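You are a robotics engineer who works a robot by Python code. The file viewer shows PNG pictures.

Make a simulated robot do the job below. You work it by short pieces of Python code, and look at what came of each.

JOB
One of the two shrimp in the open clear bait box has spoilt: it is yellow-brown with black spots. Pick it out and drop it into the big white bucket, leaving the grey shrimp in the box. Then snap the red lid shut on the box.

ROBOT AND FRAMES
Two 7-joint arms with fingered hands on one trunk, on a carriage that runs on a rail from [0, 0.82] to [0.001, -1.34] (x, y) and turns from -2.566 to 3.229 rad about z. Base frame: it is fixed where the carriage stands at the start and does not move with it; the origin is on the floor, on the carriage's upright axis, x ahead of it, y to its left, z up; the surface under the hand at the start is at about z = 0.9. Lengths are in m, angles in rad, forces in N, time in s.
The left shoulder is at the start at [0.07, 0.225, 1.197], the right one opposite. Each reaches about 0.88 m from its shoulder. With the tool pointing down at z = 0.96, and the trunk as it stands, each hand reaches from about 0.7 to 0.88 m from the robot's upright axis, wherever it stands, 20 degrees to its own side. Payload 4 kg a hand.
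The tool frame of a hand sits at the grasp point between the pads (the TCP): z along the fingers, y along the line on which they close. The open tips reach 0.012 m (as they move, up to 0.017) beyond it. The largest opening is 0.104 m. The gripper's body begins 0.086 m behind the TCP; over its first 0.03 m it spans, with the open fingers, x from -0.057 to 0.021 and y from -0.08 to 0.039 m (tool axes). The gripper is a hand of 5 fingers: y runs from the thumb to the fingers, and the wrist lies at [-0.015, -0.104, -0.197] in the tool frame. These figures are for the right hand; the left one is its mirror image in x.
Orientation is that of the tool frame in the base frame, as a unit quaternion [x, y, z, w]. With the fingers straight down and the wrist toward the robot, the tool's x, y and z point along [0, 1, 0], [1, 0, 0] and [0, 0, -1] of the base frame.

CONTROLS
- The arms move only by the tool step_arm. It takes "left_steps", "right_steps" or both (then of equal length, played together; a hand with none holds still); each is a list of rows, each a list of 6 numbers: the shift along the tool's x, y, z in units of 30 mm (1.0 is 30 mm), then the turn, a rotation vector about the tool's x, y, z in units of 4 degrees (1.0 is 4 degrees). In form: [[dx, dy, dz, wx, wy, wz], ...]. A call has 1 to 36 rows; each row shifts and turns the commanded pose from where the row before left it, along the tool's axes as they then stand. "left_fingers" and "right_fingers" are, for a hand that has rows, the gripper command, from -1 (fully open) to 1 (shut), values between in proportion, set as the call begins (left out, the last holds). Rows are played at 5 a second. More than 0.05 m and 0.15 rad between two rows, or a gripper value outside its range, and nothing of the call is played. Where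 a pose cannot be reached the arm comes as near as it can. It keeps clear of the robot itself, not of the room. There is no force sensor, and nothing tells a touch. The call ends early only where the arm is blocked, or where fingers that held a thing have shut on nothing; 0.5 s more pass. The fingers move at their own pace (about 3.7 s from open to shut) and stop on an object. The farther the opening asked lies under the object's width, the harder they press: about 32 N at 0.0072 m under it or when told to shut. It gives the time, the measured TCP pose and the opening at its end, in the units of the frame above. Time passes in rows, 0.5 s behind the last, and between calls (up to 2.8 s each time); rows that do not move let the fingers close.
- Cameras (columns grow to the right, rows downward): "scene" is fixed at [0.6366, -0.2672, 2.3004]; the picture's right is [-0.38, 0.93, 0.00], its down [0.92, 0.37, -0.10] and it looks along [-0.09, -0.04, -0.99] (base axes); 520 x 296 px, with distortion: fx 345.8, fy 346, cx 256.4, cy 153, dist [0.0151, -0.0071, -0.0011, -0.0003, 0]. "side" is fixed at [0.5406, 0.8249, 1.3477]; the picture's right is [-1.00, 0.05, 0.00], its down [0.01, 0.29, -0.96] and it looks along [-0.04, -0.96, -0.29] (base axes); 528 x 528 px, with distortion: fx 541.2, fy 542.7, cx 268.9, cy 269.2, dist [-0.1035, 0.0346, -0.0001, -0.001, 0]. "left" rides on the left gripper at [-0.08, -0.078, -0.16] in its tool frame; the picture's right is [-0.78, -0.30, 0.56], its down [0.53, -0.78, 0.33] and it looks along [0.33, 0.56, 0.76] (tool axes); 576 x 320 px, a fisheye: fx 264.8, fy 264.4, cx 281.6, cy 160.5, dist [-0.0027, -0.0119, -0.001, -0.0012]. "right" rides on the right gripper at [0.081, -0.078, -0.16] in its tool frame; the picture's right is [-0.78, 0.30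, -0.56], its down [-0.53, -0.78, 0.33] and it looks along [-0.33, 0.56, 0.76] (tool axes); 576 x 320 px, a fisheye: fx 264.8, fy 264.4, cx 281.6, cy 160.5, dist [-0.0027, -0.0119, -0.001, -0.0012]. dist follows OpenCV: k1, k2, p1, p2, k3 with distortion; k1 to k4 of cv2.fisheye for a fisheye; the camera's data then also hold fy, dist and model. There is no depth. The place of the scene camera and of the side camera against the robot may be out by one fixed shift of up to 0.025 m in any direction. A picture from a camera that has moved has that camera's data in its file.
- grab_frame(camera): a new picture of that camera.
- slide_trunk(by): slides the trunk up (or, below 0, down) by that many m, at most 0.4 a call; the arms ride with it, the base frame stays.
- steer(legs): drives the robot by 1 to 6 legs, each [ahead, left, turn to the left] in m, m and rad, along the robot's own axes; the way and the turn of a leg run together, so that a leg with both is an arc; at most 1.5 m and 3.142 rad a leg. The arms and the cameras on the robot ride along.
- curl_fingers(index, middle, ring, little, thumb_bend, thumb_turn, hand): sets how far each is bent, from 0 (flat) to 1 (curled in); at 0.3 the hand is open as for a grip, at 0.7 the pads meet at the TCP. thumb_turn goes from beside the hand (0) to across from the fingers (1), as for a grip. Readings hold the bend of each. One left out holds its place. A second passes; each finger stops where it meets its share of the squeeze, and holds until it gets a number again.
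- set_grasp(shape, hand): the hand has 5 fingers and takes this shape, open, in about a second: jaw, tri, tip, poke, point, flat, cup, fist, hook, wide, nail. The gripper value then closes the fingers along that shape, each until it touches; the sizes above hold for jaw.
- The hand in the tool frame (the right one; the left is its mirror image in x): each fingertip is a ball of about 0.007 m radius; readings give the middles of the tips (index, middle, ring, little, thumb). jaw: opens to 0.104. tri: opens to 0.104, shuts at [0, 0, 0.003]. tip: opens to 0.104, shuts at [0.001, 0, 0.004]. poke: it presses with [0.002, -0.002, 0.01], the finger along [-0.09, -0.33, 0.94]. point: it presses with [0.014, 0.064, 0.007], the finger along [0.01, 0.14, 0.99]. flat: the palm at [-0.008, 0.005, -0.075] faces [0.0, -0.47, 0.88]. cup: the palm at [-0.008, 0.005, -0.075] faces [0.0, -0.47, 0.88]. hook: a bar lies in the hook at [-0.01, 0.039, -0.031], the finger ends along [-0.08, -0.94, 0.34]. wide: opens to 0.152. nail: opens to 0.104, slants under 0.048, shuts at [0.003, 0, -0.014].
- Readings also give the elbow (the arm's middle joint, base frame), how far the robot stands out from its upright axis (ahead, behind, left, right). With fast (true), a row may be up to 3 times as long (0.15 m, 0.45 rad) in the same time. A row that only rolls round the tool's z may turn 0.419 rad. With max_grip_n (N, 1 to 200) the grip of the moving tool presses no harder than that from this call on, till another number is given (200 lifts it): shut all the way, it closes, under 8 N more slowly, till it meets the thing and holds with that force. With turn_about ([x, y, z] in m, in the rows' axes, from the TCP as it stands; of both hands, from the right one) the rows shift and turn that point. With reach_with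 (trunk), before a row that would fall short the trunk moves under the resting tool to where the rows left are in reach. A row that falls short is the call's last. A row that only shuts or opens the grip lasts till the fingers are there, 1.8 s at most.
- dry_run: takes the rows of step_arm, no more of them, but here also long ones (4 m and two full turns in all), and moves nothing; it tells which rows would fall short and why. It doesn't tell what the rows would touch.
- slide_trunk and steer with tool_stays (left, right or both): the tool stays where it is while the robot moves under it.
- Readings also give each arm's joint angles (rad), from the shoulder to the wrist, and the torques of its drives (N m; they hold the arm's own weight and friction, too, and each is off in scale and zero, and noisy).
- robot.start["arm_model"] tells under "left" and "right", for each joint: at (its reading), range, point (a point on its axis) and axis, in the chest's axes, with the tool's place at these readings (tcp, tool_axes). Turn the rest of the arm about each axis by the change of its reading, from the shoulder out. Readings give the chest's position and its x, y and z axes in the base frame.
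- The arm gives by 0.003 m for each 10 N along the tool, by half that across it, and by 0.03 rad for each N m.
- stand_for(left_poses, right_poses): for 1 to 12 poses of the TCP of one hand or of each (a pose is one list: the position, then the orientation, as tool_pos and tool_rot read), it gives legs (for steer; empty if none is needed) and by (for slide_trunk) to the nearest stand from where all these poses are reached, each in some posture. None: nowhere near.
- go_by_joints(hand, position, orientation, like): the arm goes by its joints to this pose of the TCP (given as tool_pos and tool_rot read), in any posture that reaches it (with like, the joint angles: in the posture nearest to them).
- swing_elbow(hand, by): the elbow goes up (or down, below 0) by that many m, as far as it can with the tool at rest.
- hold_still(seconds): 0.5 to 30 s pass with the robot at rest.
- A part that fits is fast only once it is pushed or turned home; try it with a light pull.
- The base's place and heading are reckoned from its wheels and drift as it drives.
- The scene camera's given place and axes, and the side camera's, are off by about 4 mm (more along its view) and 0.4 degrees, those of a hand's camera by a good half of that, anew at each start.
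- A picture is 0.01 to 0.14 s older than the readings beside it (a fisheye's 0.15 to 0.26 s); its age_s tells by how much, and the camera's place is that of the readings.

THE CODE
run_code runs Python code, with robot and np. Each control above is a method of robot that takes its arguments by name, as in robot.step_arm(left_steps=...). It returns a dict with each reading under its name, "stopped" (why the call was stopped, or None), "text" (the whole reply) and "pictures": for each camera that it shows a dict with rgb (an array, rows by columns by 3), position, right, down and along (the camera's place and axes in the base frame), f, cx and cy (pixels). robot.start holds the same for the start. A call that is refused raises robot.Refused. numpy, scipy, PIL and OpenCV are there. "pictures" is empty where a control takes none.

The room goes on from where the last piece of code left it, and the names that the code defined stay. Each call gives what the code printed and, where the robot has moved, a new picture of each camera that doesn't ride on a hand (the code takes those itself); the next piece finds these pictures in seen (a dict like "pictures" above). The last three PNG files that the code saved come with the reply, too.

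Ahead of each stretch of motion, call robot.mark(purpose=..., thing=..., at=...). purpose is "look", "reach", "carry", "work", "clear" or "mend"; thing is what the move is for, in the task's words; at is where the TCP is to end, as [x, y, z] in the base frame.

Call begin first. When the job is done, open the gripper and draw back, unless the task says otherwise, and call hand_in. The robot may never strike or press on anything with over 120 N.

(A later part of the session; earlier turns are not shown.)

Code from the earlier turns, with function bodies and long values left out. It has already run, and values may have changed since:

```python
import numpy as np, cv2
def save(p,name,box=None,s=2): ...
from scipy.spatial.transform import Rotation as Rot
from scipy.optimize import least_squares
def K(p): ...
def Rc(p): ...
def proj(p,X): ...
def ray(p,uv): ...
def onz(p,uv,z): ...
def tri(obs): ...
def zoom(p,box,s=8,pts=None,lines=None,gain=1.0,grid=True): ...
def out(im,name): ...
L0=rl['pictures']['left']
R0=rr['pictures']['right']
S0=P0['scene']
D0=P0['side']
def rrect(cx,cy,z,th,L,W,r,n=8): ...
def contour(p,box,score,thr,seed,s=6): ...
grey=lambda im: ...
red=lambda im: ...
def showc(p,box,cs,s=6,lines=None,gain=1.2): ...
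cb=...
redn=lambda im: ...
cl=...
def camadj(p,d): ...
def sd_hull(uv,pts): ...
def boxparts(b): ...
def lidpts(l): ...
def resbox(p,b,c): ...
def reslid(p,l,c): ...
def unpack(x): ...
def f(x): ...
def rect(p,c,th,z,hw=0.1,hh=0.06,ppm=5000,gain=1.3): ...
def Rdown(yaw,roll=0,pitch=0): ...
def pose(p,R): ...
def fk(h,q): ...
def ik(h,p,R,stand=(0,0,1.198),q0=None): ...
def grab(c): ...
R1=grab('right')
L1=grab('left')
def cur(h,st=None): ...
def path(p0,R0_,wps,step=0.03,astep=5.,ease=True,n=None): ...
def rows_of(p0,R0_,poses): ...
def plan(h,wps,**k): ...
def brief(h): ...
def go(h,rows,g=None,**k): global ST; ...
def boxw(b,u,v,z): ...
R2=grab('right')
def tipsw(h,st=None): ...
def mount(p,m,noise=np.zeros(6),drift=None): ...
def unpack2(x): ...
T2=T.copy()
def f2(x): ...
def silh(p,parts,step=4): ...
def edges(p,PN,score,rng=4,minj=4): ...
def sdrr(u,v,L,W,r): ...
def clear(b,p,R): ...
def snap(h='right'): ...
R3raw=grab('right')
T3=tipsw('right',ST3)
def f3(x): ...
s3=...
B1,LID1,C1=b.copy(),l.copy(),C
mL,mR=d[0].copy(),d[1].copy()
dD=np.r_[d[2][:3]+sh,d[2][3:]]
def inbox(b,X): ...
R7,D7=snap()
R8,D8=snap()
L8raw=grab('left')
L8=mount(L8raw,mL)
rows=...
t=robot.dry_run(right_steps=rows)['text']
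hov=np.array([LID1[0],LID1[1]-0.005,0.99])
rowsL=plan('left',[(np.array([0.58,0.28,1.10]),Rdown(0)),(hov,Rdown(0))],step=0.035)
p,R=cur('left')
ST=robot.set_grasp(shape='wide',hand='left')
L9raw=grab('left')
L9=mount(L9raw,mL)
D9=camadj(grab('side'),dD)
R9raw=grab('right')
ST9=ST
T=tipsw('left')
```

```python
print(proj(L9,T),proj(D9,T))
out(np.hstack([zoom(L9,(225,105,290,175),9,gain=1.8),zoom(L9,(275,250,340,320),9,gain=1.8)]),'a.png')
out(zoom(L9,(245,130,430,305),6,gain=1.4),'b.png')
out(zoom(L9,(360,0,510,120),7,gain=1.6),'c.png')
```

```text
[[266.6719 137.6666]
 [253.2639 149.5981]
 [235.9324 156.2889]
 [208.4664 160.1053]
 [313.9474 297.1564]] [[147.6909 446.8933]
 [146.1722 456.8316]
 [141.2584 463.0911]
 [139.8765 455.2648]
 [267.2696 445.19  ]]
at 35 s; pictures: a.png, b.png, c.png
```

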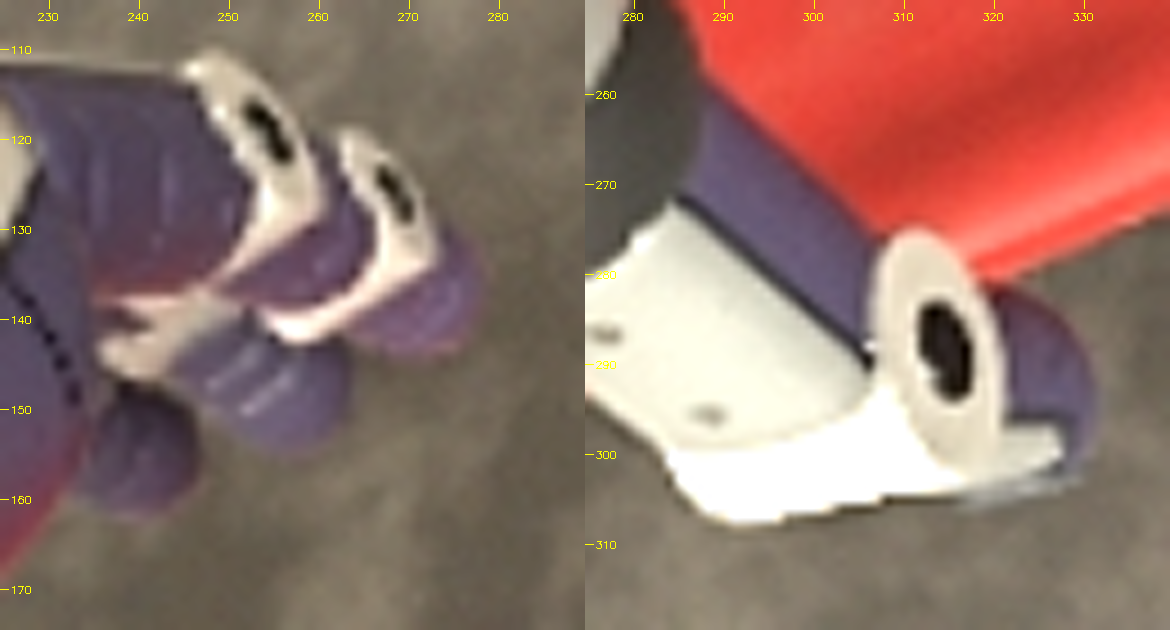

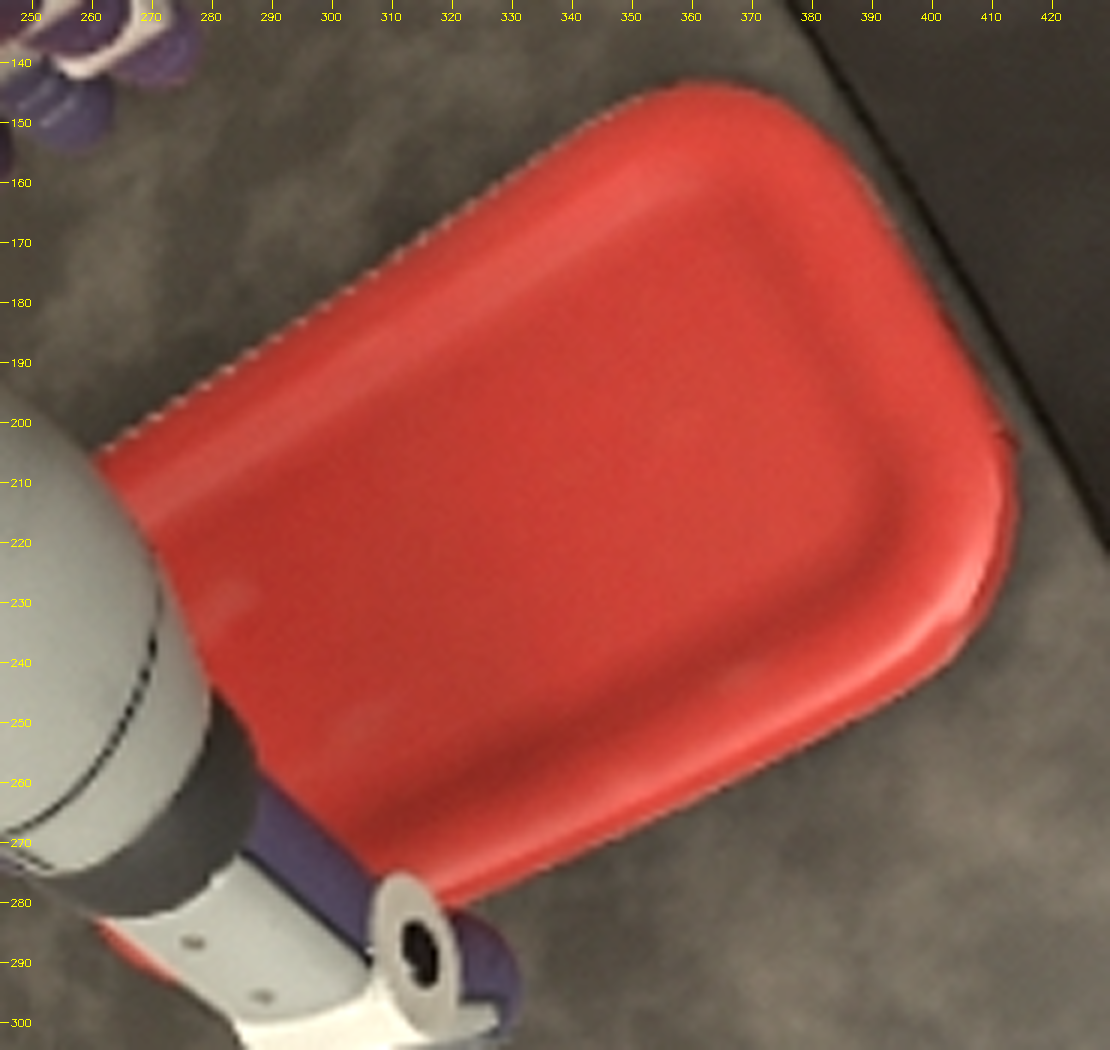

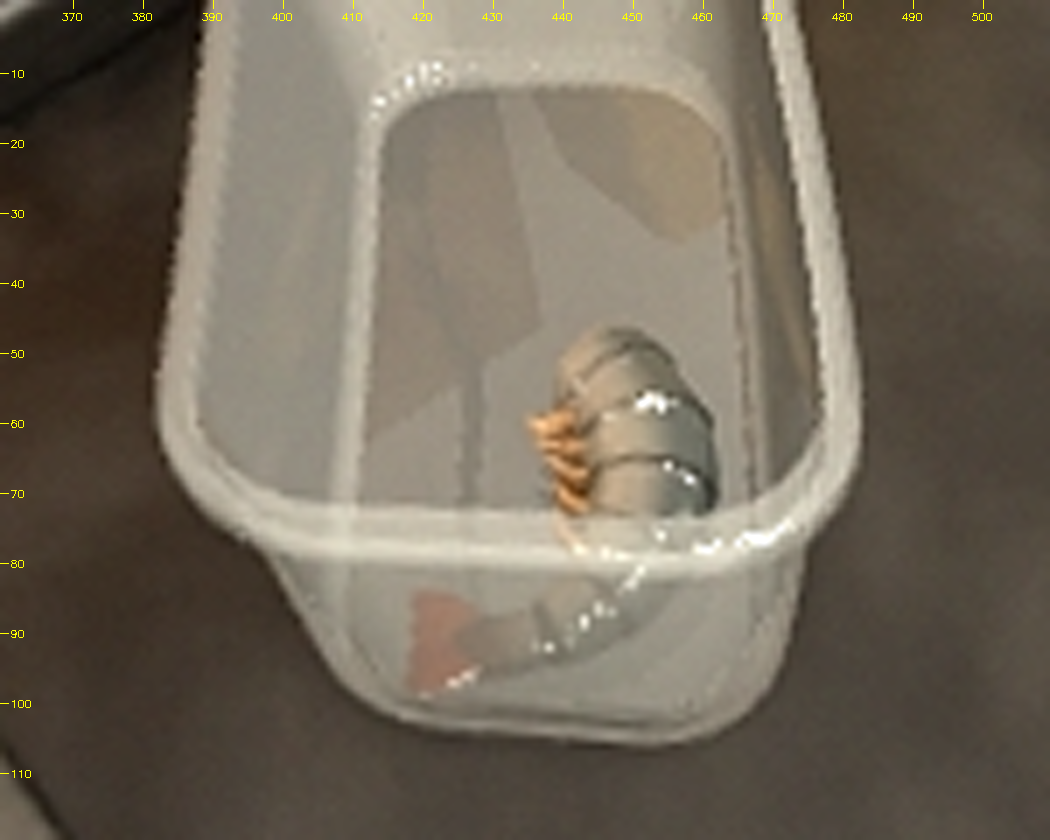

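```python
def lidpts(l,e=0.004):
    cx,cy,th,zt,zb,L,W,r=l[:8]
    o=[rrect(cx,cy,zt-e+e*np.sin(a),th,L-2*e*(1-np.cos(a)),W-2*e*(1-np.cos(a)),r-e*(1-np.cos(a))) for a in np.radians([90,60,30,0])]
    return np.vstack(o+[rrect(cx,cy,zb,th,L,W,r)])
c=edges(L9,silh(L9,[lidpts(LID1)],5),lambda im:200*redn(im),5,10)
cl['L9']=c[((c[:,0]>325)|((c[:,0]>264)&(c[:,1]<205))|((c[:,0]>261)&(c[:,0]<272)&(c[:,1]>283)))&~((c[:,0]>410)&(c[:,1]<208))]
cb['L9']=edges(L9,silh(L9,boxparts(B1),5),grey,4,4)
cb['L8']=edges(L8,silh(L8,boxparts(B1),4),grey,3,4)
def dpt(X,drift):
    (dx,dy,dt),yb=drift;o=np.array([0,yb,0]);return Rot.from_euler('z',dt).apply(X-o)+o+[dx,dy,0]
T9=tipsw('left',ST9)
def unpack4(x):
    b=x[:11];l=x[11:19];d=x[19:43].reshape(4,6);sh=x[43:46];d0=(x[46:49],0);d1=(x[49:52],0.244);bias=x[52:54]*100;e=x[54];nz=x[55:103].reshape(8,6)
    C={'D':camadj(D0,np.r_[d[2][:3]+sh,d[2][3:]]),'S':camadj(S0,np.r_[d[3][:3]+sh,d[3][3:]]),
       'L':mount(L0,d[0],nz[0],d0),'R':mount(R0,d[1],nz[1],d0),'L1':mount(L1,d[0],nz[2],d1),'R1':mount(R1,d[1],nz[3],d1),'R2':mount(R2,d[1],nz[4],d1),'R3':mount(R3raw,d[1],nz[5],d1),
       'L8':mount(L8raw,d[0],nz[6]),'L9':mount(L9raw,d[0],nz[7])}
    return b,l,d,sh,d0,d1,bias,e,nz,C
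def f4(x):
    b,l,d,sh,d0,d1,bias,e,nz,C=unpack4(x);r=[]
    for k in cb: r.append((resbox(C[k],b,cb[k])-bias[0])/(0.9 if k in('R2','R3','D','L9') else 1.3))
    for k in cl: r.append((sd_hull(proj(C[k],lidpts(l,e)),cl[k])-bias[1])/(0.9 if k in('D','L9') else 1.3))
    sg=np.array([[.002]*3+[.004]*3]*2+[[.003]*3+[.005]*3]*2)
    r+= [(d/sg).ravel(),sh/0.012,d0[0]/[.002,.004,.003],d1[0]/[.002,.004,.003],(nz/([.0006]*3+[.0025]*3)).ravel(),bias/0.3,[(e-.004)/.002]]
    r.append(((proj(mount(R2,d[1]),T2[[0,4]])-[(280.5,183.5),(263.5,232.5)])/1.0).ravel())
    r.append(((proj(C['D'],dpt(T2[[0,4]],d1))-[(124.6,342),(144.6,349)])/0.7).ravel())
    r.append(((proj(C['D'],dpt(T3[[0,4]],d1))-[(127.3,389.5),(156,390)])/0.7).ravel())
    r.append(((proj(C['L1'],dpt(T2[[4]],d1))-[(468.7,57.2)])/0.7).ravel())
    r.append(((proj(mount(L9raw,d[0]),T9[[0,1,2,4]])-[(270.3,136),(255.7,147.5),(239.3,154.7),(319,293.5)])/1.0).ravel())
    r.append(((proj(C['D'],T9[[2,4]])-[(141.3,464),(266.8,447)])/0.8).ravel())
    return np.concatenate(r)
s4=least_squares(f4,np.r_[s3.x[:49],np.zeros(5),0.004,np.zeros(48)],x_scale=0.01,loss='soft_l1',f_scale=2,max_nfev=25)
b,l,d,sh,d0,d1,bias,e,nz,C=unpack4(s4.x)
sg=np.sqrt(np.diag(np.linalg.inv(s4.jac.T@s4.jac)))
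print(b,sg[:11]);print(l,sg[11:19]);print(d,sh,d0,d1,bias,e);print(nz);print(np.std(s4.fun),s4.fun[-26:].round(1))
B2,LID2,C2,E2=b.copy(),l.copy(),C,e; mL,mR=d[0].copy(),d[1].copy();dD=np.r_[d[2][:3]+sh,d[2][3:]];dS=np.r_[d[3][:3]+sh,d[3][3:]]
out(showc(C['L9'],(230,0,510,320),[cb['L9'],cl['L9']],3,lines=[*boxparts(B2),lidpts(LID2,e)]),'a.png')
out(zoom(C['D'],(300,420,420,500),8,gain=1.4),'b.png')
```

```text
[ 0.6964  0.1264 -0.7312  0.9604  0.9028  0.161   0.0903  0.0255  0.1428
  0.0722  0.0212] [0.0007 0.0009 0.0037 0.0007 0.001  0.0009 0.0006 0.0005 0.0015 0.0009
 0.0013]
[0.5974 0.3283 1.5847 0.9275 0.9098 0.1663 0.0957 0.0305] [0.0006 0.0009 0.0038 0.0012 0.0018 0.001  0.0006 0.0007]
[[-0.0029  0.0002  0.0005 -0.005  -0.0047  0.0007]
 [ 0.0029  0.0001 -0.0055 -0.0092 -0.0015  0.0049]
 [-0.0012 -0.0001 -0.0015  0.0019 -0.0025  0.0054]
 [ 0.0019  0.0002  0.0009  0.0047 -0.0061  0.0017]] [ 0.0116  0.0026 -0.0103] (array([-0.0021, -0.0004, -0.0026]), 0) (array([ 0.0002, -0.0008,  0.0001]), 0.244) [-0.0943  0.4584] 0.0035240503767032406
[[-0.0001  0.0001  0.0003  0.0013  0.0002 -0.0001]
 [-0.     -0.0001  0.0001  0.0019  0.0008 -0.0018]
 [ 0.0004 -0.0002 -0.0005 -0.0007 -0.001   0.0017]
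 [ 0.      0.      0.0002  0.0005 -0.0006  0.0004]
 [-0.0011 -0.0004  0.0009 -0.0052  0.0071  0.0017]
 [ 0.0012  0.0006 -0.0001  0.0025 -0.0018 -0.0026]
 [-0.     -0.0002 -0.0002 -0.0024  0.0012 -0.0009]
 [ 0.0005 -0.      0.0004  0.0023 -0.0021 -0.0007]]
0.5013688413363702 [-0.9  1.2 -0.4 -0.2  0.8 -0.6 -0.1 -0.7  0.1  0.6 -0.9 -0.3 -2.4 -0.9
 -0.4  0.2  0.8  0.7 -0.2  0.2 -0.6  0.8 -1.2 -0.5  0.4 -0.8]
at 35 s; pictures: a.png, b.png
```

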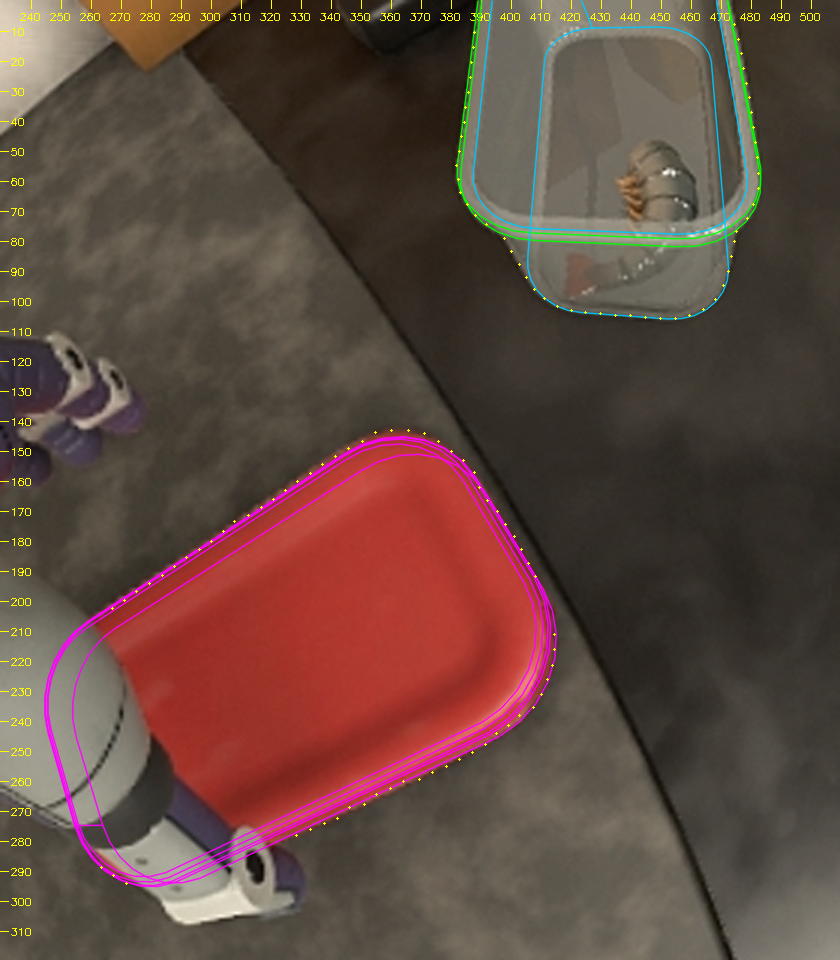

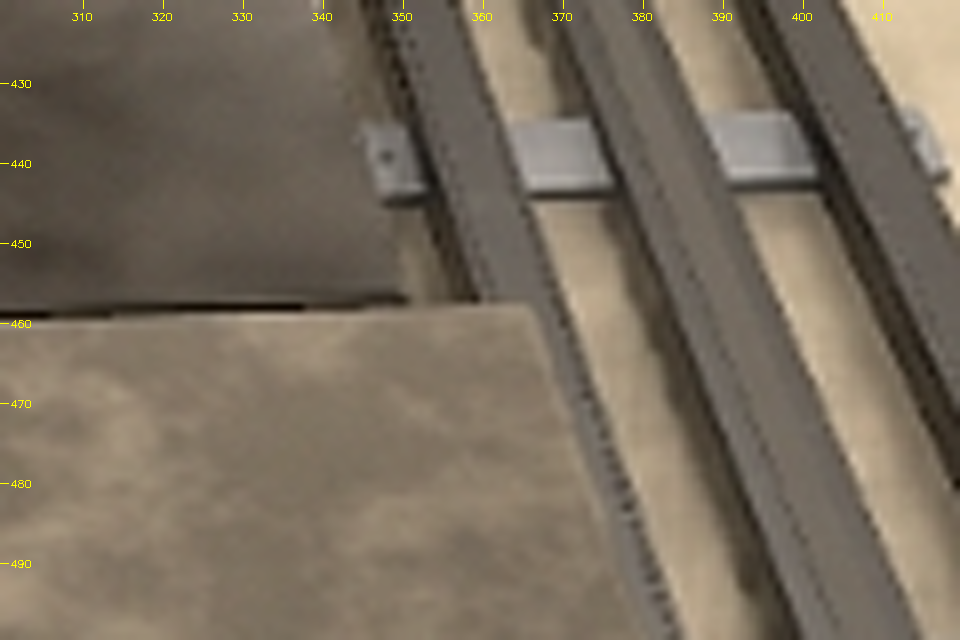

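```python
print('counter corner',tri([(C2['D'],(366,458)),(C2['S'],(394.5,176)),(C2['L'],(405.7,283.5)),(C2['L1'],(505.3,221.5)),(C2['R1'],(69,229))]))
Rl=Rdown(0.7);pl=np.array([LID2[0],LID2[1]-0.004,0.920])
go('left',plan('left',[(pl,Rl)],step=0.012))
print(tipsw('left'))
```

```text
counter corner (array([0.4027, 0.2396, 0.8958]), [array([-1. ,  1.1]), array([ 0.3, -0.5]), array([-0.4, -1.1]), array([ 0.7, -0.8]), array([-0.8,  0.6])])
left t 36.7 stopped None pos [0.5979 0.3253 0.919 ] yaw 1.0 z [ 0.0042  0.0015 -1.    ] w 0.1181 
 tips [[-0.0057, 0.066, -0.0007], [0.0109, 0.0651, 0.0003], [0.0275, 0.0672, -0.0041], [0.0422, 0.0642, -0.0246], [0.0003, -0.0665, -0.0023]] bend [0.27, 0.26, 0.25, 0.22, 0.08, 0.97] 
 q [1.178, 1.299, -1.316, 1.452, -1.799, 0.796, -2.915] tq [14.79, 6.52, 9.12, -0.41, -0.04, -0.57, 0.07] elbow [0.1732, 0.3641, 1.1602] chest [-0.0004, -0.1826, 1.1986]
[[0.664  0.3207 0.92  ]
 [0.6628 0.3373 0.919 ]
 [0.6646 0.3539 0.9234]
 [0.6613 0.3685 0.9439]
 [0.5314 0.3245 0.921 ]]
at 37 s; pictures: scene, side
```

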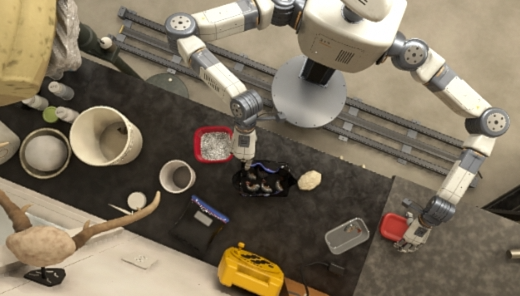

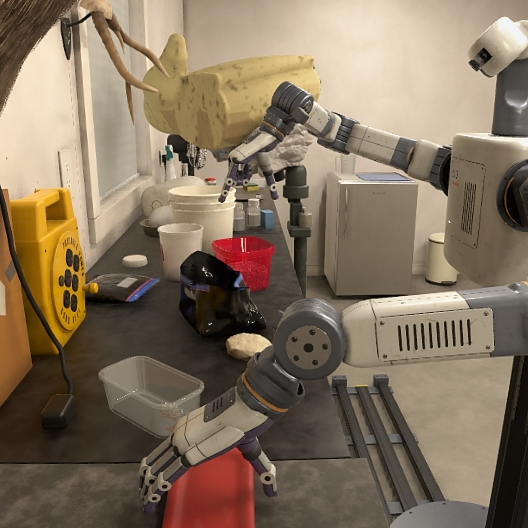

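```python
L10raw=grab('left');L10=mount(L10raw,mL);D10=camadj(grab('side'),dD);ST10=ST
out(zoom(L10,(200,60,440,320),4,lines=[lidpts(LID2)],gain=1.4),'a.png')
out(zoom(D10,(130,420,300,528),7,gain=1.3),'b.png')
out(np.hstack([zoom(C2['L1'],(380,120,475,210),7,gain=1.5),zoom(C2['R'],(0,40,70,130),7,gain=1.5)]),'c.png')
```

```text
at 37 s; pictures: a.png, b.png, c.png
```

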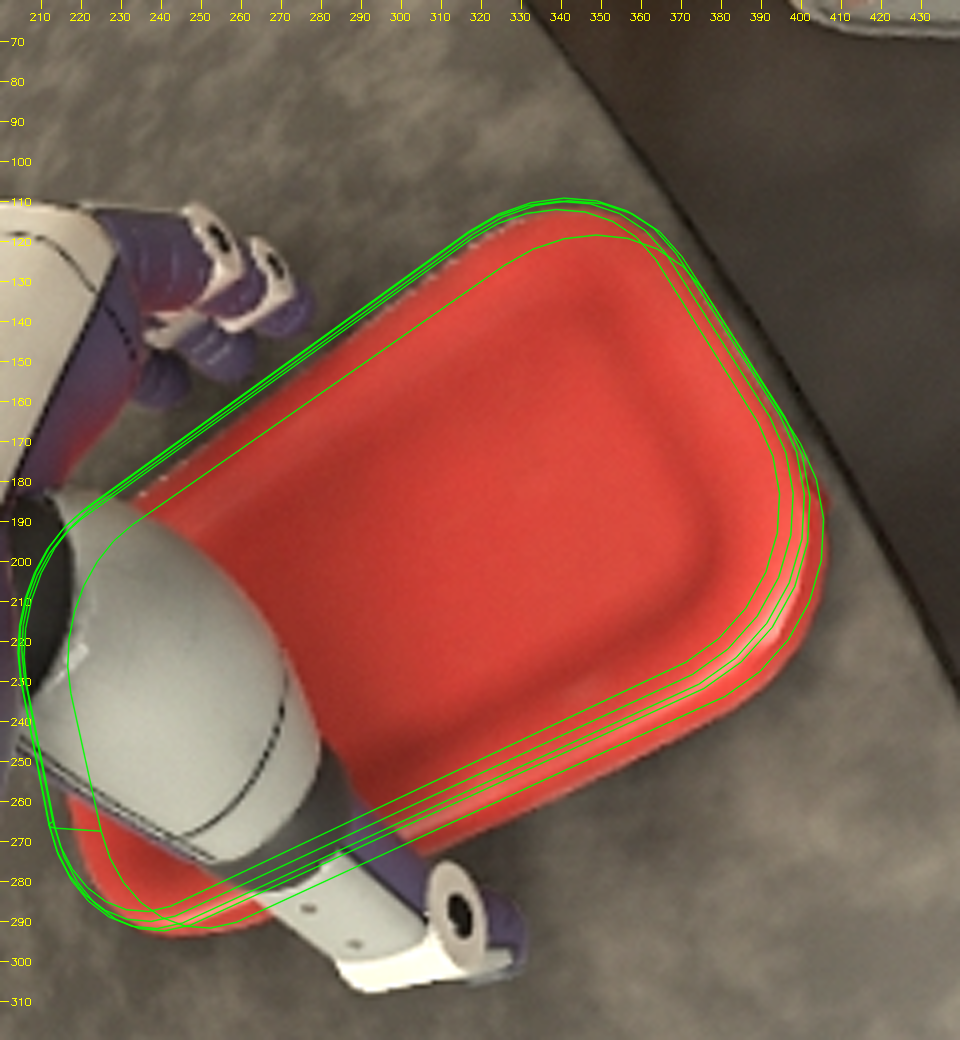

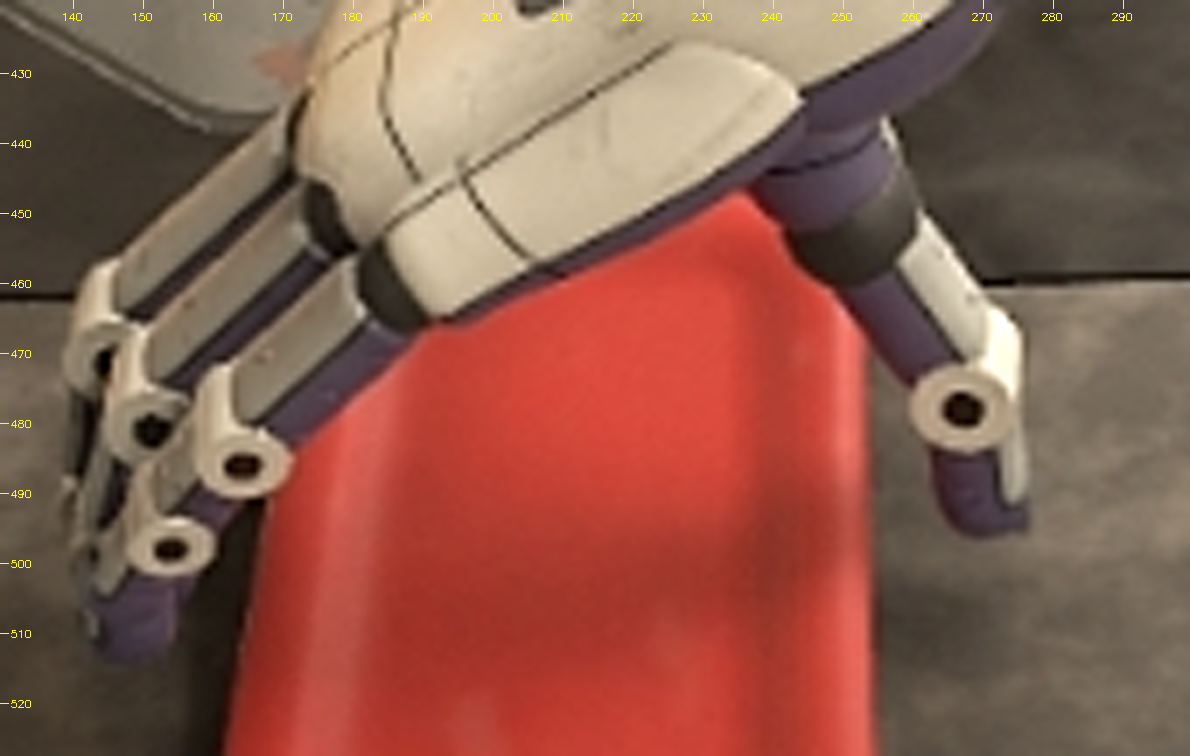

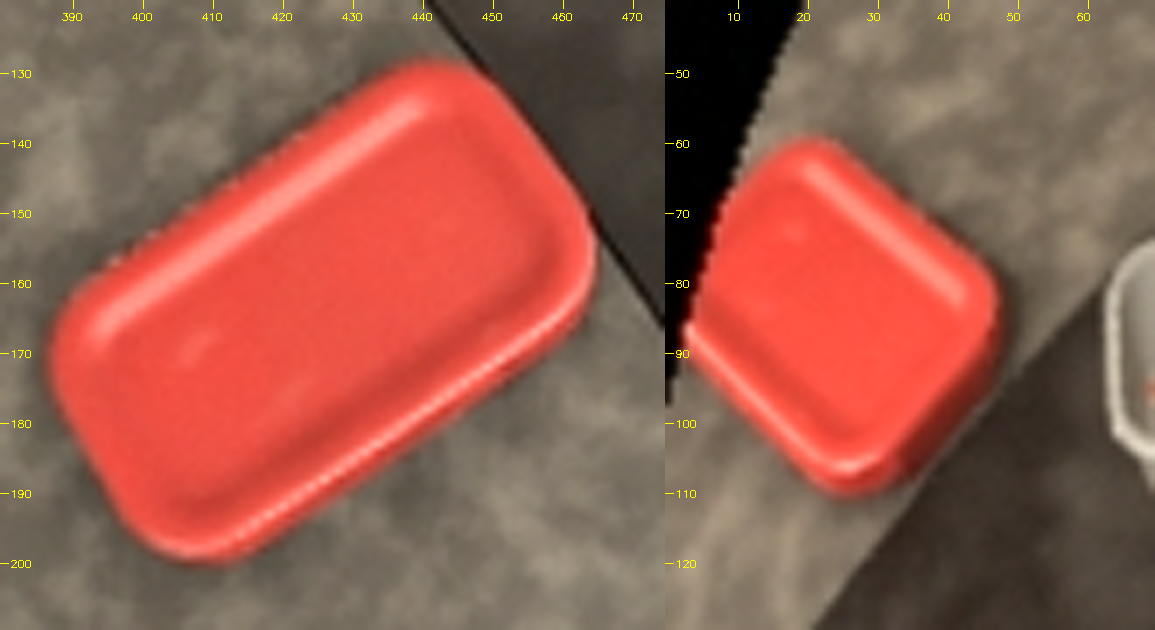

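```python
PN=silh(L10,[lidpts(LID2)],5);PN[:,:2]+=[2,2]
c=edges(L10,PN,lambda im:200*redn(im),5,10)
keep=((c[:,0]>312)|((c[:,0]>236)&(c[:,1]<183))|((c[:,0]<265)&(c[:,1]>262)))
cl['L10']=c[keep]
def tabs(l,w,zb,off):
    cx,cy,th,zt,_,L,W,r=l[:8];c_,s_=np.cos(th),np.sin(th);o=[]
    for sgn in(1,-1):
        P=np.array([[sgn*(L/2+off-dd),v,z] for dd in(0,.002) for v in(-w/2,w/2) for z in(zb,zt-.006)])
        o.append(np.c_[cx+c_*P[:,0]-s_*P[:,1],cy+s_*P[:,0]+c_*P[:,1],P[:,2]])
    return o
T10=tipsw('left',ST10)
def f5(x):
    b,l,d,sh,d0,d1,bias,e,nz,C=unpack4(x);r=[]
    C['L10']=mount(L10raw,d[0],x[103:109]);tb=x[109:112];parts=[lidpts(l,e)]+tabs(l,*tb)
    for k in cb: r.append((resbox(C[k],b,cb[k])-bias[0])/(0.9 if k in('R2','R3','D','L9') else 1.3))
    for k in cl: r.append((np.min([sd_hull(proj(C[k],P),cl[k]) for P in parts],0)-bias[1])/(0.9 if k in('D','L9','L10') else 1.3))
    sg=np.array([[.002]*3+[.004]*3]*2+[[.003]*3+[.005]*3]*2)
    r+= [(d/sg).ravel(),sh/0.012,d0[0]/[.002,.004,.003],d1[0]/[.002,.004,.003],(np.vstack([nz,x[103:109]])/([.0008]*3+[.003]*3)).ravel(),bias/0.3,[(e-.004)/.002],(tb-[.045,.902,0])/[.01,.004,.002]]
    r.append(((proj(mount(R2,d[1]),T2[[0,4]])-[(280.5,183.5),(263.5,232.5)])/1.0).ravel())
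    r.append(((proj(C['D'],dpt(T2[[0,4]],d1))-[(124.6,342),(144.6,349)])/0.7).ravel())
    r.append(((proj(C['D'],dpt(T3[[0,4]],d1))-[(127.3,389.5),(156,390)])/0.7).ravel())
    r.append(((proj(C['L1'],dpt(T2[[4]],d1))-[(468.7,57.2)])/0.7).ravel())
    r.append(((proj(mount(L9raw,d[0]),T9[[0,1,2,4]])-[(270.3,136),(255.7,147.5),(239.3,154.7),(319,293.5)])/1.0).ravel())
    r.append(((proj(C['D'],T9[[2,4]])-[(141.3,464),(266.8,447)])/0.8).ravel())
    r.append(((proj(C['D'],T10[[2,4]])-[(149,508.5),(269.5,490)])/0.8).ravel())
    return np.concatenate(r)
s5=least_squares(f5,np.r_[s4.x,np.zeros(6),.045,.902,0],x_scale=0.01,loss='soft_l1',f_scale=2,max_nfev=25)
b,l,d,sh,d0,d1,bias,e,nz,C=unpack4(s5.x);C['L10']=mount(L10raw,d[0],s5.x[103:109]);tb=s5.x[109:]
sg=np.sqrt(np.diag(np.linalg.inv(s5.jac.T@s5.jac)))
print(b,sg[:11]);print(l,sg[11:19],tb,sg[109:]);print(d,sh,d0,d1,bias,e);print(nz[-2:],s5.x[103:109]);print(np.std(s5.fun),s5.fun[-30:].round(1))
B2,LID2,C2,E2,TB=b.copy(),l.copy(),C,e,tb.copy(); mL,mR=d[0].copy(),d[1].copy();dD=np.r_[d[2][:3]+sh,d[2][3:]];dS=np.r_[d[3][:3]+sh,d[3][3:]];BIAS=bias.copy()
out(showc(C['L10'],(200,60,440,320),[cl['L10']],4,lines=[lidpts(LID2,e)]+tabs(LID2,*tb)),'a.png')
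```

```text
[ 0.6968  0.1264 -0.7316  0.9599  0.9019  0.1617  0.0909  0.0257  0.1436
  0.0726  0.0212] [0.0007 0.001  0.0039 0.0008 0.001  0.0009 0.0006 0.0005 0.0013 0.0009
 0.0012]
[0.5975 0.3286 1.5841 0.9262 0.9081 0.1648 0.0965 0.0303] [0.0005 0.0009 0.0035 0.0013 0.0015 0.0009 0.0006 0.0005] [0.0487 0.9041 0.    ] [0.0036 0.0021 0.0003]
[[-0.0024 -0.0007 -0.0006 -0.0072 -0.0076  0.0037]
 [ 0.0027  0.0002 -0.0058 -0.0088 -0.0012  0.0046]
 [-0.0011  0.0002 -0.0007  0.0054 -0.0029  0.0037]
 [ 0.0019  0.0001  0.0003  0.0025 -0.006   0.0022]] [ 0.0122  0.005  -0.007 ] (array([-0.0016, -0.0015, -0.002 ]), 0) (array([ 0.0005, -0.0007,  0.0003]), 0.244) [-0.1804  0.3135] 0.0012236495965494846
[[ 0.     -0.0004 -0.0003 -0.0044  0.0011 -0.0018]
 [ 0.0005  0.0007  0.0005  0.0034 -0.0024 -0.001 ]] [ 0.0015 -0.0011  0.0029  0.0109 -0.0027 -0.0022]
0.5618268051272916 [-0.8  1.1 -0.2 -0.4  0.8 -0.5 -0.1 -0.7  0.3  0.2 -0.9 -0.7 -2.5 -1.
 -0.2  0.9  1.   1.3  0.2  0.8 -0.6  0.5 -0.2 -0.9  0.2 -1.4 -1.9  0.3
 -0.6 -0.4]
at 37 s; pictures: a.png
```

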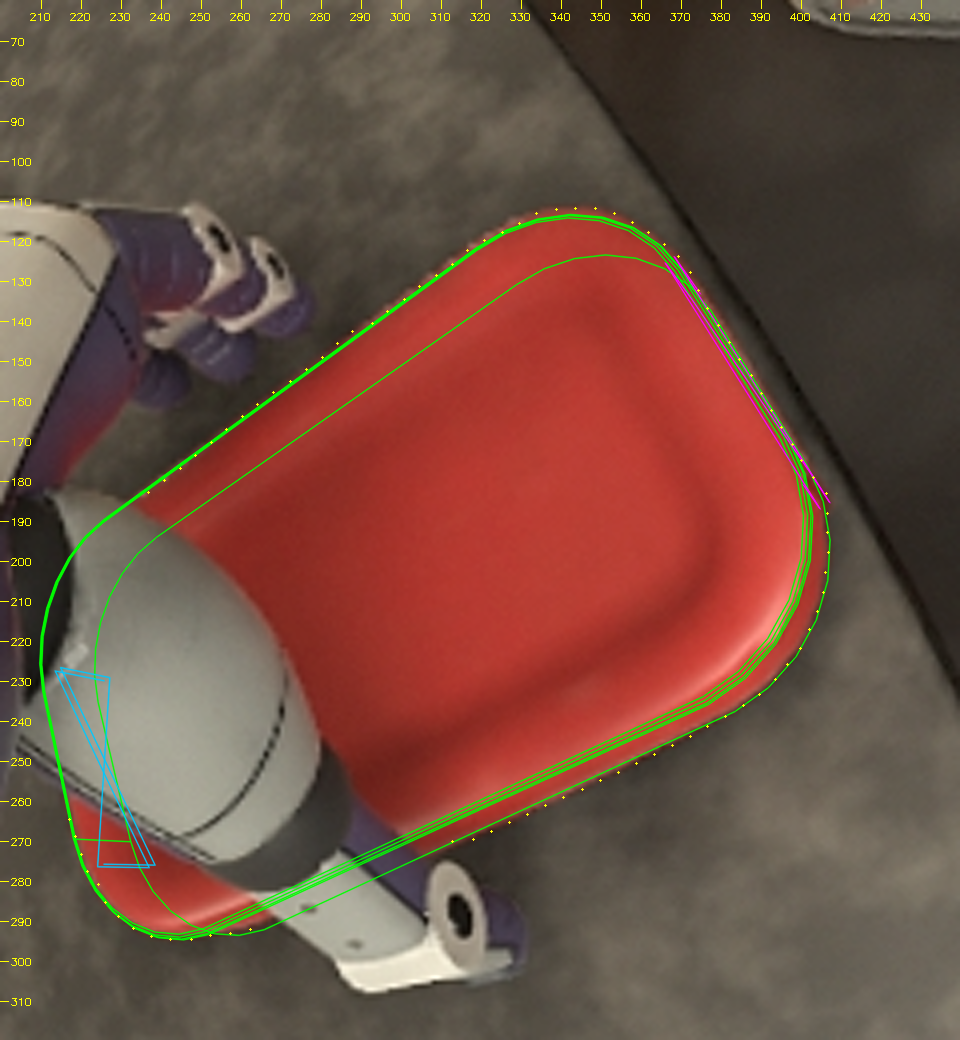

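```python
go('left',[[0,0,0.1,0,0,0]]+[[0]*6]*5,g=1,max_grip_n=20)
L11raw=grab('left');L11=mount(L11raw,mL);D11=camadj(grab('side'),dD);ST11=ST
out(zoom(L11,(200,60,440,320),4,gain=1.4),'a.png')
out(zoom(D11,(130,420,300,528),7,gain=1.3),'b.png');print(tipsw('left'))
```

```text
left t 38.3 stopped None pos [0.5958 0.325  0.918 ] yaw 0.8 z [ 0.0042  0.0014 -1.    ] w 0.0956 
 tips [[-0.0061, 0.0558, 0.0041], [0.011, 0.0527, 0.0047], [0.0277, 0.0529, 0.0005], [0.043, 0.051, -0.016], [-0.0002, -0.0565, 0.0028]] bend [0.32, 0.34, 0.35, 0.37, 0.33, 0.97] 
 q [1.175, 1.297, -1.316, 1.449, -1.798, 0.792, -2.918] tq [13.64, 6.07, 8.32, -0.76, 0.1, -0.46, -0.01] elbow [0.1766, 0.3649, 1.1565] chest [-0.0008, -0.1827, 1.1986]
[[0.6517 0.3197 0.9141]
 [0.6484 0.3368 0.9135]
 [0.6483 0.3534 0.9178]
 [0.6461 0.3687 0.9343]
 [0.5393 0.324  0.915 ]]
at 38 s; pictures: scene, side, a.png, b.png
```

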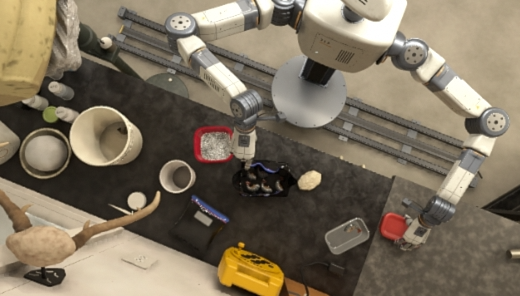

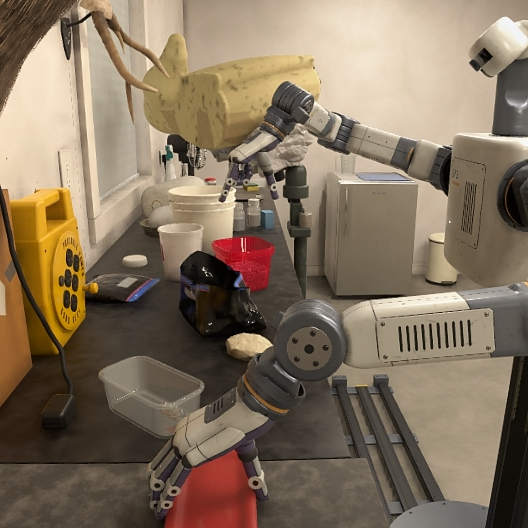

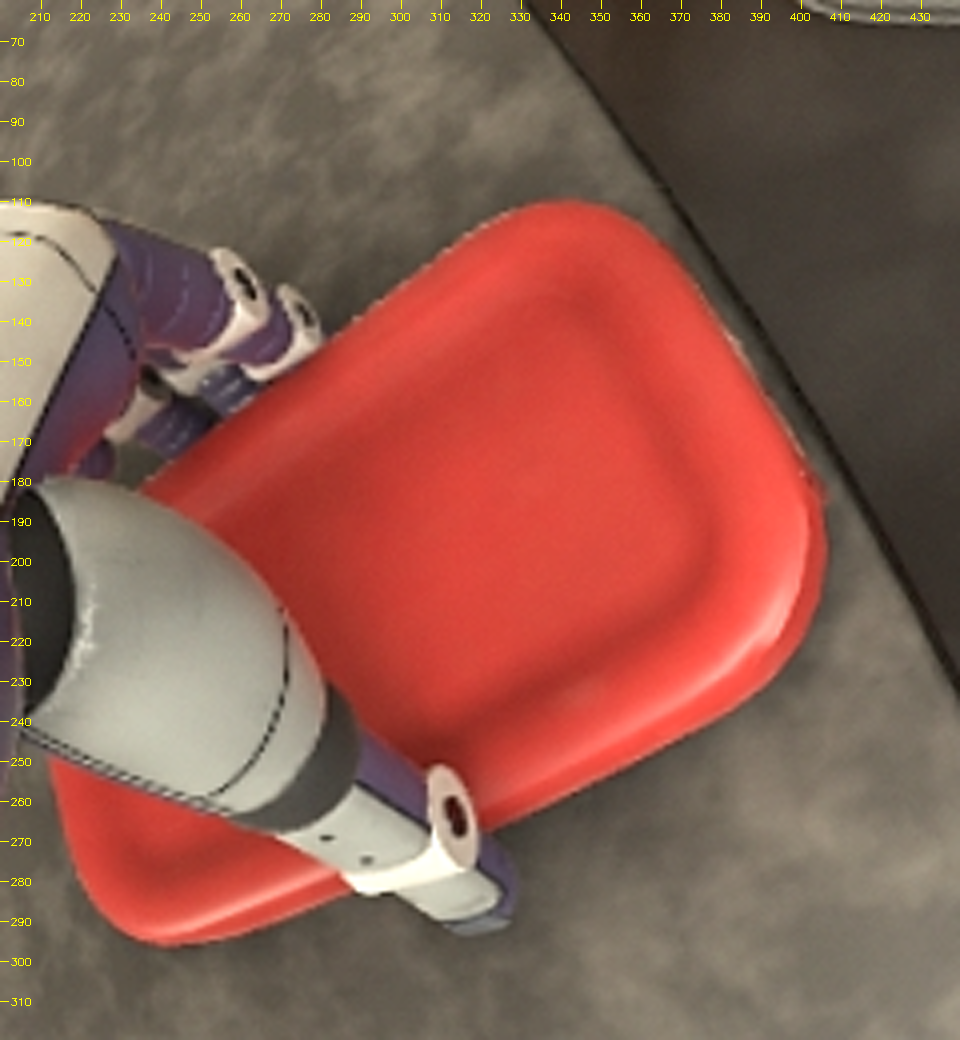

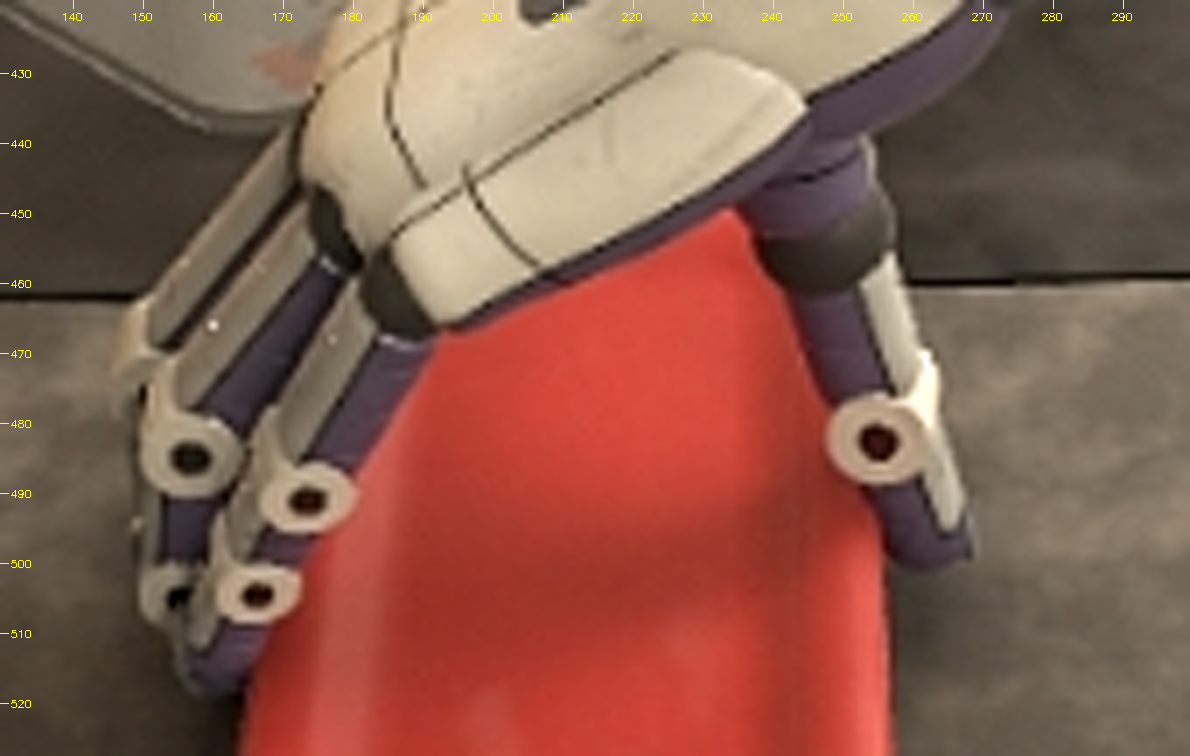

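```python
robot.mark(purpose='carry',thing='red lid onto the clear bait box',at=[0.70,0.124,0.955])
p,R=cur('left')
go('left',plan('left',[(p+[0,0,0.03],R),(np.array([0.605,0.31,1.0]),Rdown(6))],step=0.016))
L12raw=grab('left');L12=mount(L12raw,mL);D12=camadj(grab('side'),dD);S12=camadj(grab('scene'),dS);ST12=ST
out(zoom(L12,(200,60,440,320),4,gain=1.4),'a.png')
out(zoom(D12,(110,350,290,528),6,gain=1.3),'b.png')
```

```text
left t 40.2 stopped None pos [0.6068 0.3095 0.9977] yaw 5.9 z [ 0.  0. -1.] w 0.0938 
 tips [[-0.0054, 0.0538, 0.0043], [0.011, 0.0527, 0.0047], [0.0273, 0.0531, 0.0], [0.0431, 0.0478, -0.0149], [-0.0002, -0.0565, 0.0028]] bend [0.34, 0.35, 0.35, 0.39, 0.33, 0.98] 
 q [1.307, 1.279, -1.243, 1.511, -1.873, 1.031, -2.766] tq [15.95, 4.45, 9.71, -0.42, -0.15, -0.41, 0.05] elbow [0.1859, 0.3639, 1.1749] chest [-0.0005, -0.1827, 1.1986]
at 40 s; pictures: scene, side, a.png, b.png
```

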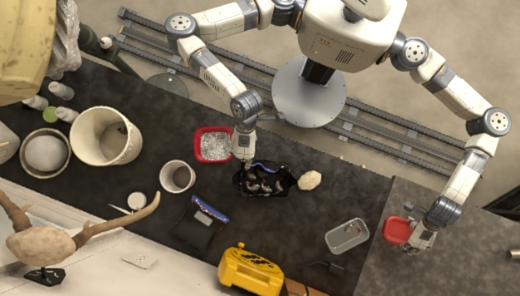

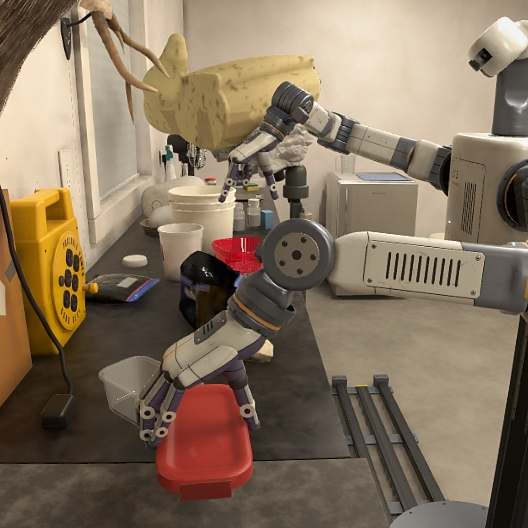

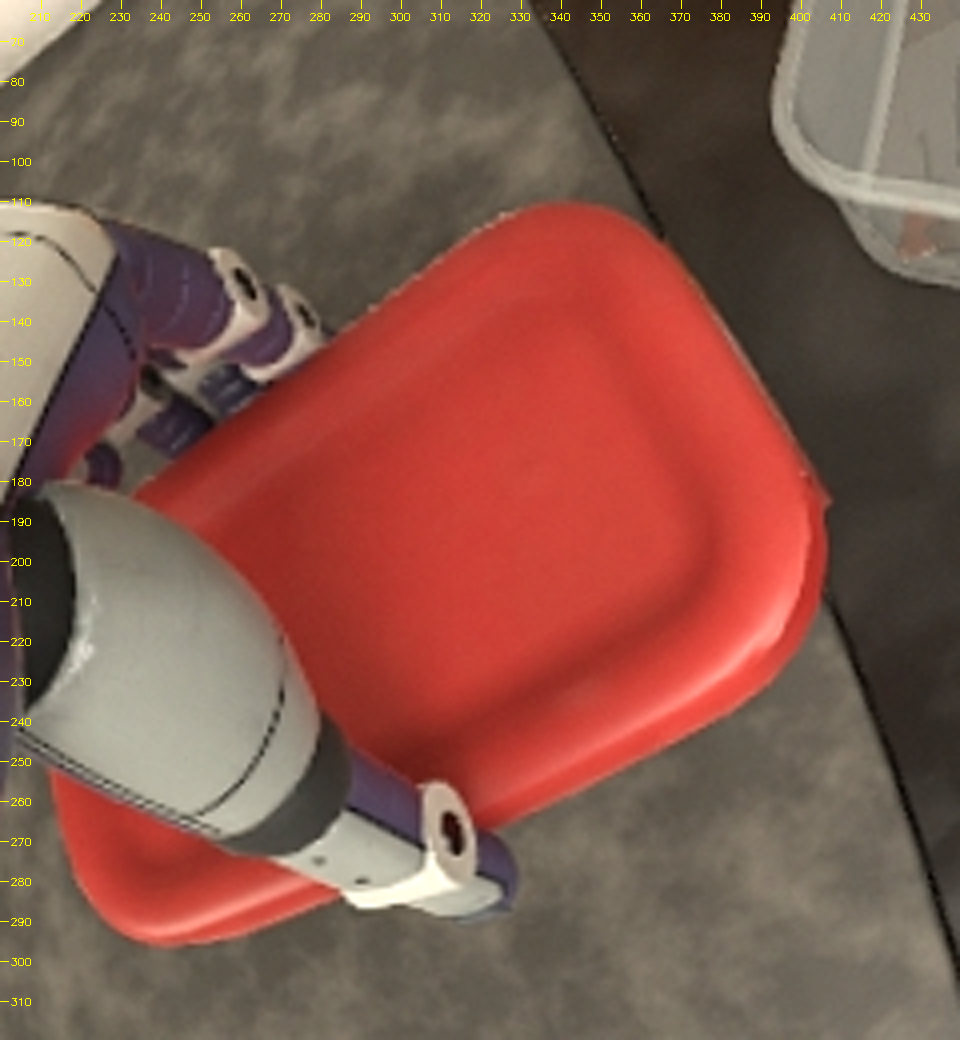

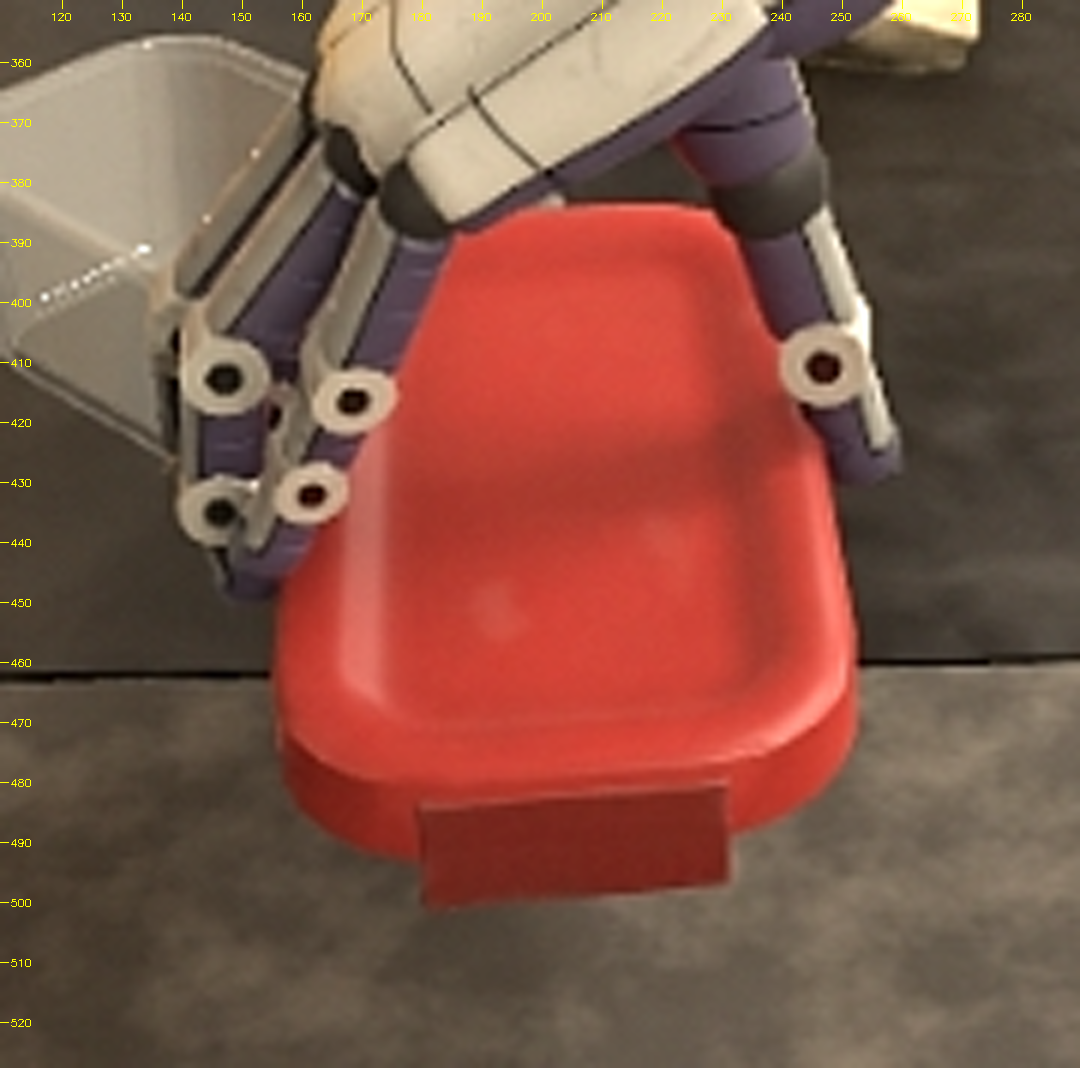

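```python
SH=dict(L=0.165,W=0.0965,r=0.030,h=0.017,e=0.003,tw=0.048,tz=0.022,off=0.001)
def lidparts(pos,R,sh_=None):
    s_=sh_ or SH;l=[0,0,0,0,-s_['h'],s_['L'],s_['W'],s_['r']]
    return [pos+R.apply(P) for P in [lidpts(l,s_['e'])]+tabs(l,s_['tw'],-s_['tz'],s_['off'])]]
def lidpose(x): return np.array(x[:3]),Rot.from_euler('z',x[3])*Rot.from_euler('xy',x[4:6])
redd=lambda im:im[...,0]-im[...,1]
def lidedges(p,x,rng=4,step=4,minj=12): return edges(p,silh(p,lidparts(*lidpose(x)),step),redd,rng,minj)
def lidres(p,parts,c): return np.min([sd_hull(proj(p,P),c) for P in parts],0)
p,R=cur('left')
x0=np.r_[p+R.apply([0.003,0,-0.006]),np.radians(97.5),0,0]
cL=lidedges(L12,x0,6,5);cL=cL[((cL[:,0]>328)|((cL[:,0]>236)&(cL[:,1]<183))|((cL[:,0]<280)&(cL[:,1]>256)))]
cD=lidedges(D12,x0,5,4);cD=cD[(cD[:,1]>450)|((cD[:,0]>245)&(cD[:,1]>433))|((cD[:,0]>196)&(cD[:,0]<227)&(cD[:,1]<390))]
cS=lidedges(S12,x0,3,3);cS=cS[cS[:,0]<405]
keys=['L','W','r','h','e','tw','tz','off'];sh0=np.array([SH[k] for k in keys])
def g(x):
    s_=dict(zip(keys,x[6:14]));parts=lidparts(*lidpose(x),s_)
    Lc=mount(L12raw,mL,x[14:20])
    return np.r_[lidres(Lc,parts,cL)/.6,lidres(D12,parts,cD)/.6,lidres(S12,parts,cS)/1.,(x[6:14]-sh0)/[.001,.001,.002,.003,.002,.004,.003,.002],x[14:20]/([.001]*3+[.004]*3)]
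sl=least_squares(g,np.r_[x0,sh0,np.zeros(6)],x_scale=0.01,loss='soft_l1')
print(sl.x,np.sqrt(np.diag(np.linalg.inv(sl.jac.T@sl.jac))),np.std(sl.fun))
SH=dict(zip(keys,sl.x[6:14]));lp,lR=lidpose(sl.x)
inhand=(R.inv().apply(lp-p),R.inv()*lR);print(inhand[0],inhand[1].as_matrix())
out(showc(mount(L12raw,mL,sl.x[14:20]),(200,90,440,320),[cL],4,lines=lidparts(lp,lR)),'a.png')
out(showc(D12,(130,370,280,510),[cD],6,lines=lidparts(lp,lR)),'b.png')
out(showc(S12,(370,200,440,260),[cS],10,lines=lidparts(lp,lR)),'c.png')
```

```text
Traceback (most recent call last):
  File "code34", line 5
    return [pos+R.apply(P) for P in [lidpts(l,s_['e'])]+tabs(l,s_['tw'],-s_['tz'],s_['off'])]]
                                                                                             ^
SyntaxError: unmatched ']'
at 40 s; pictures: none, as the robot has not moved
```

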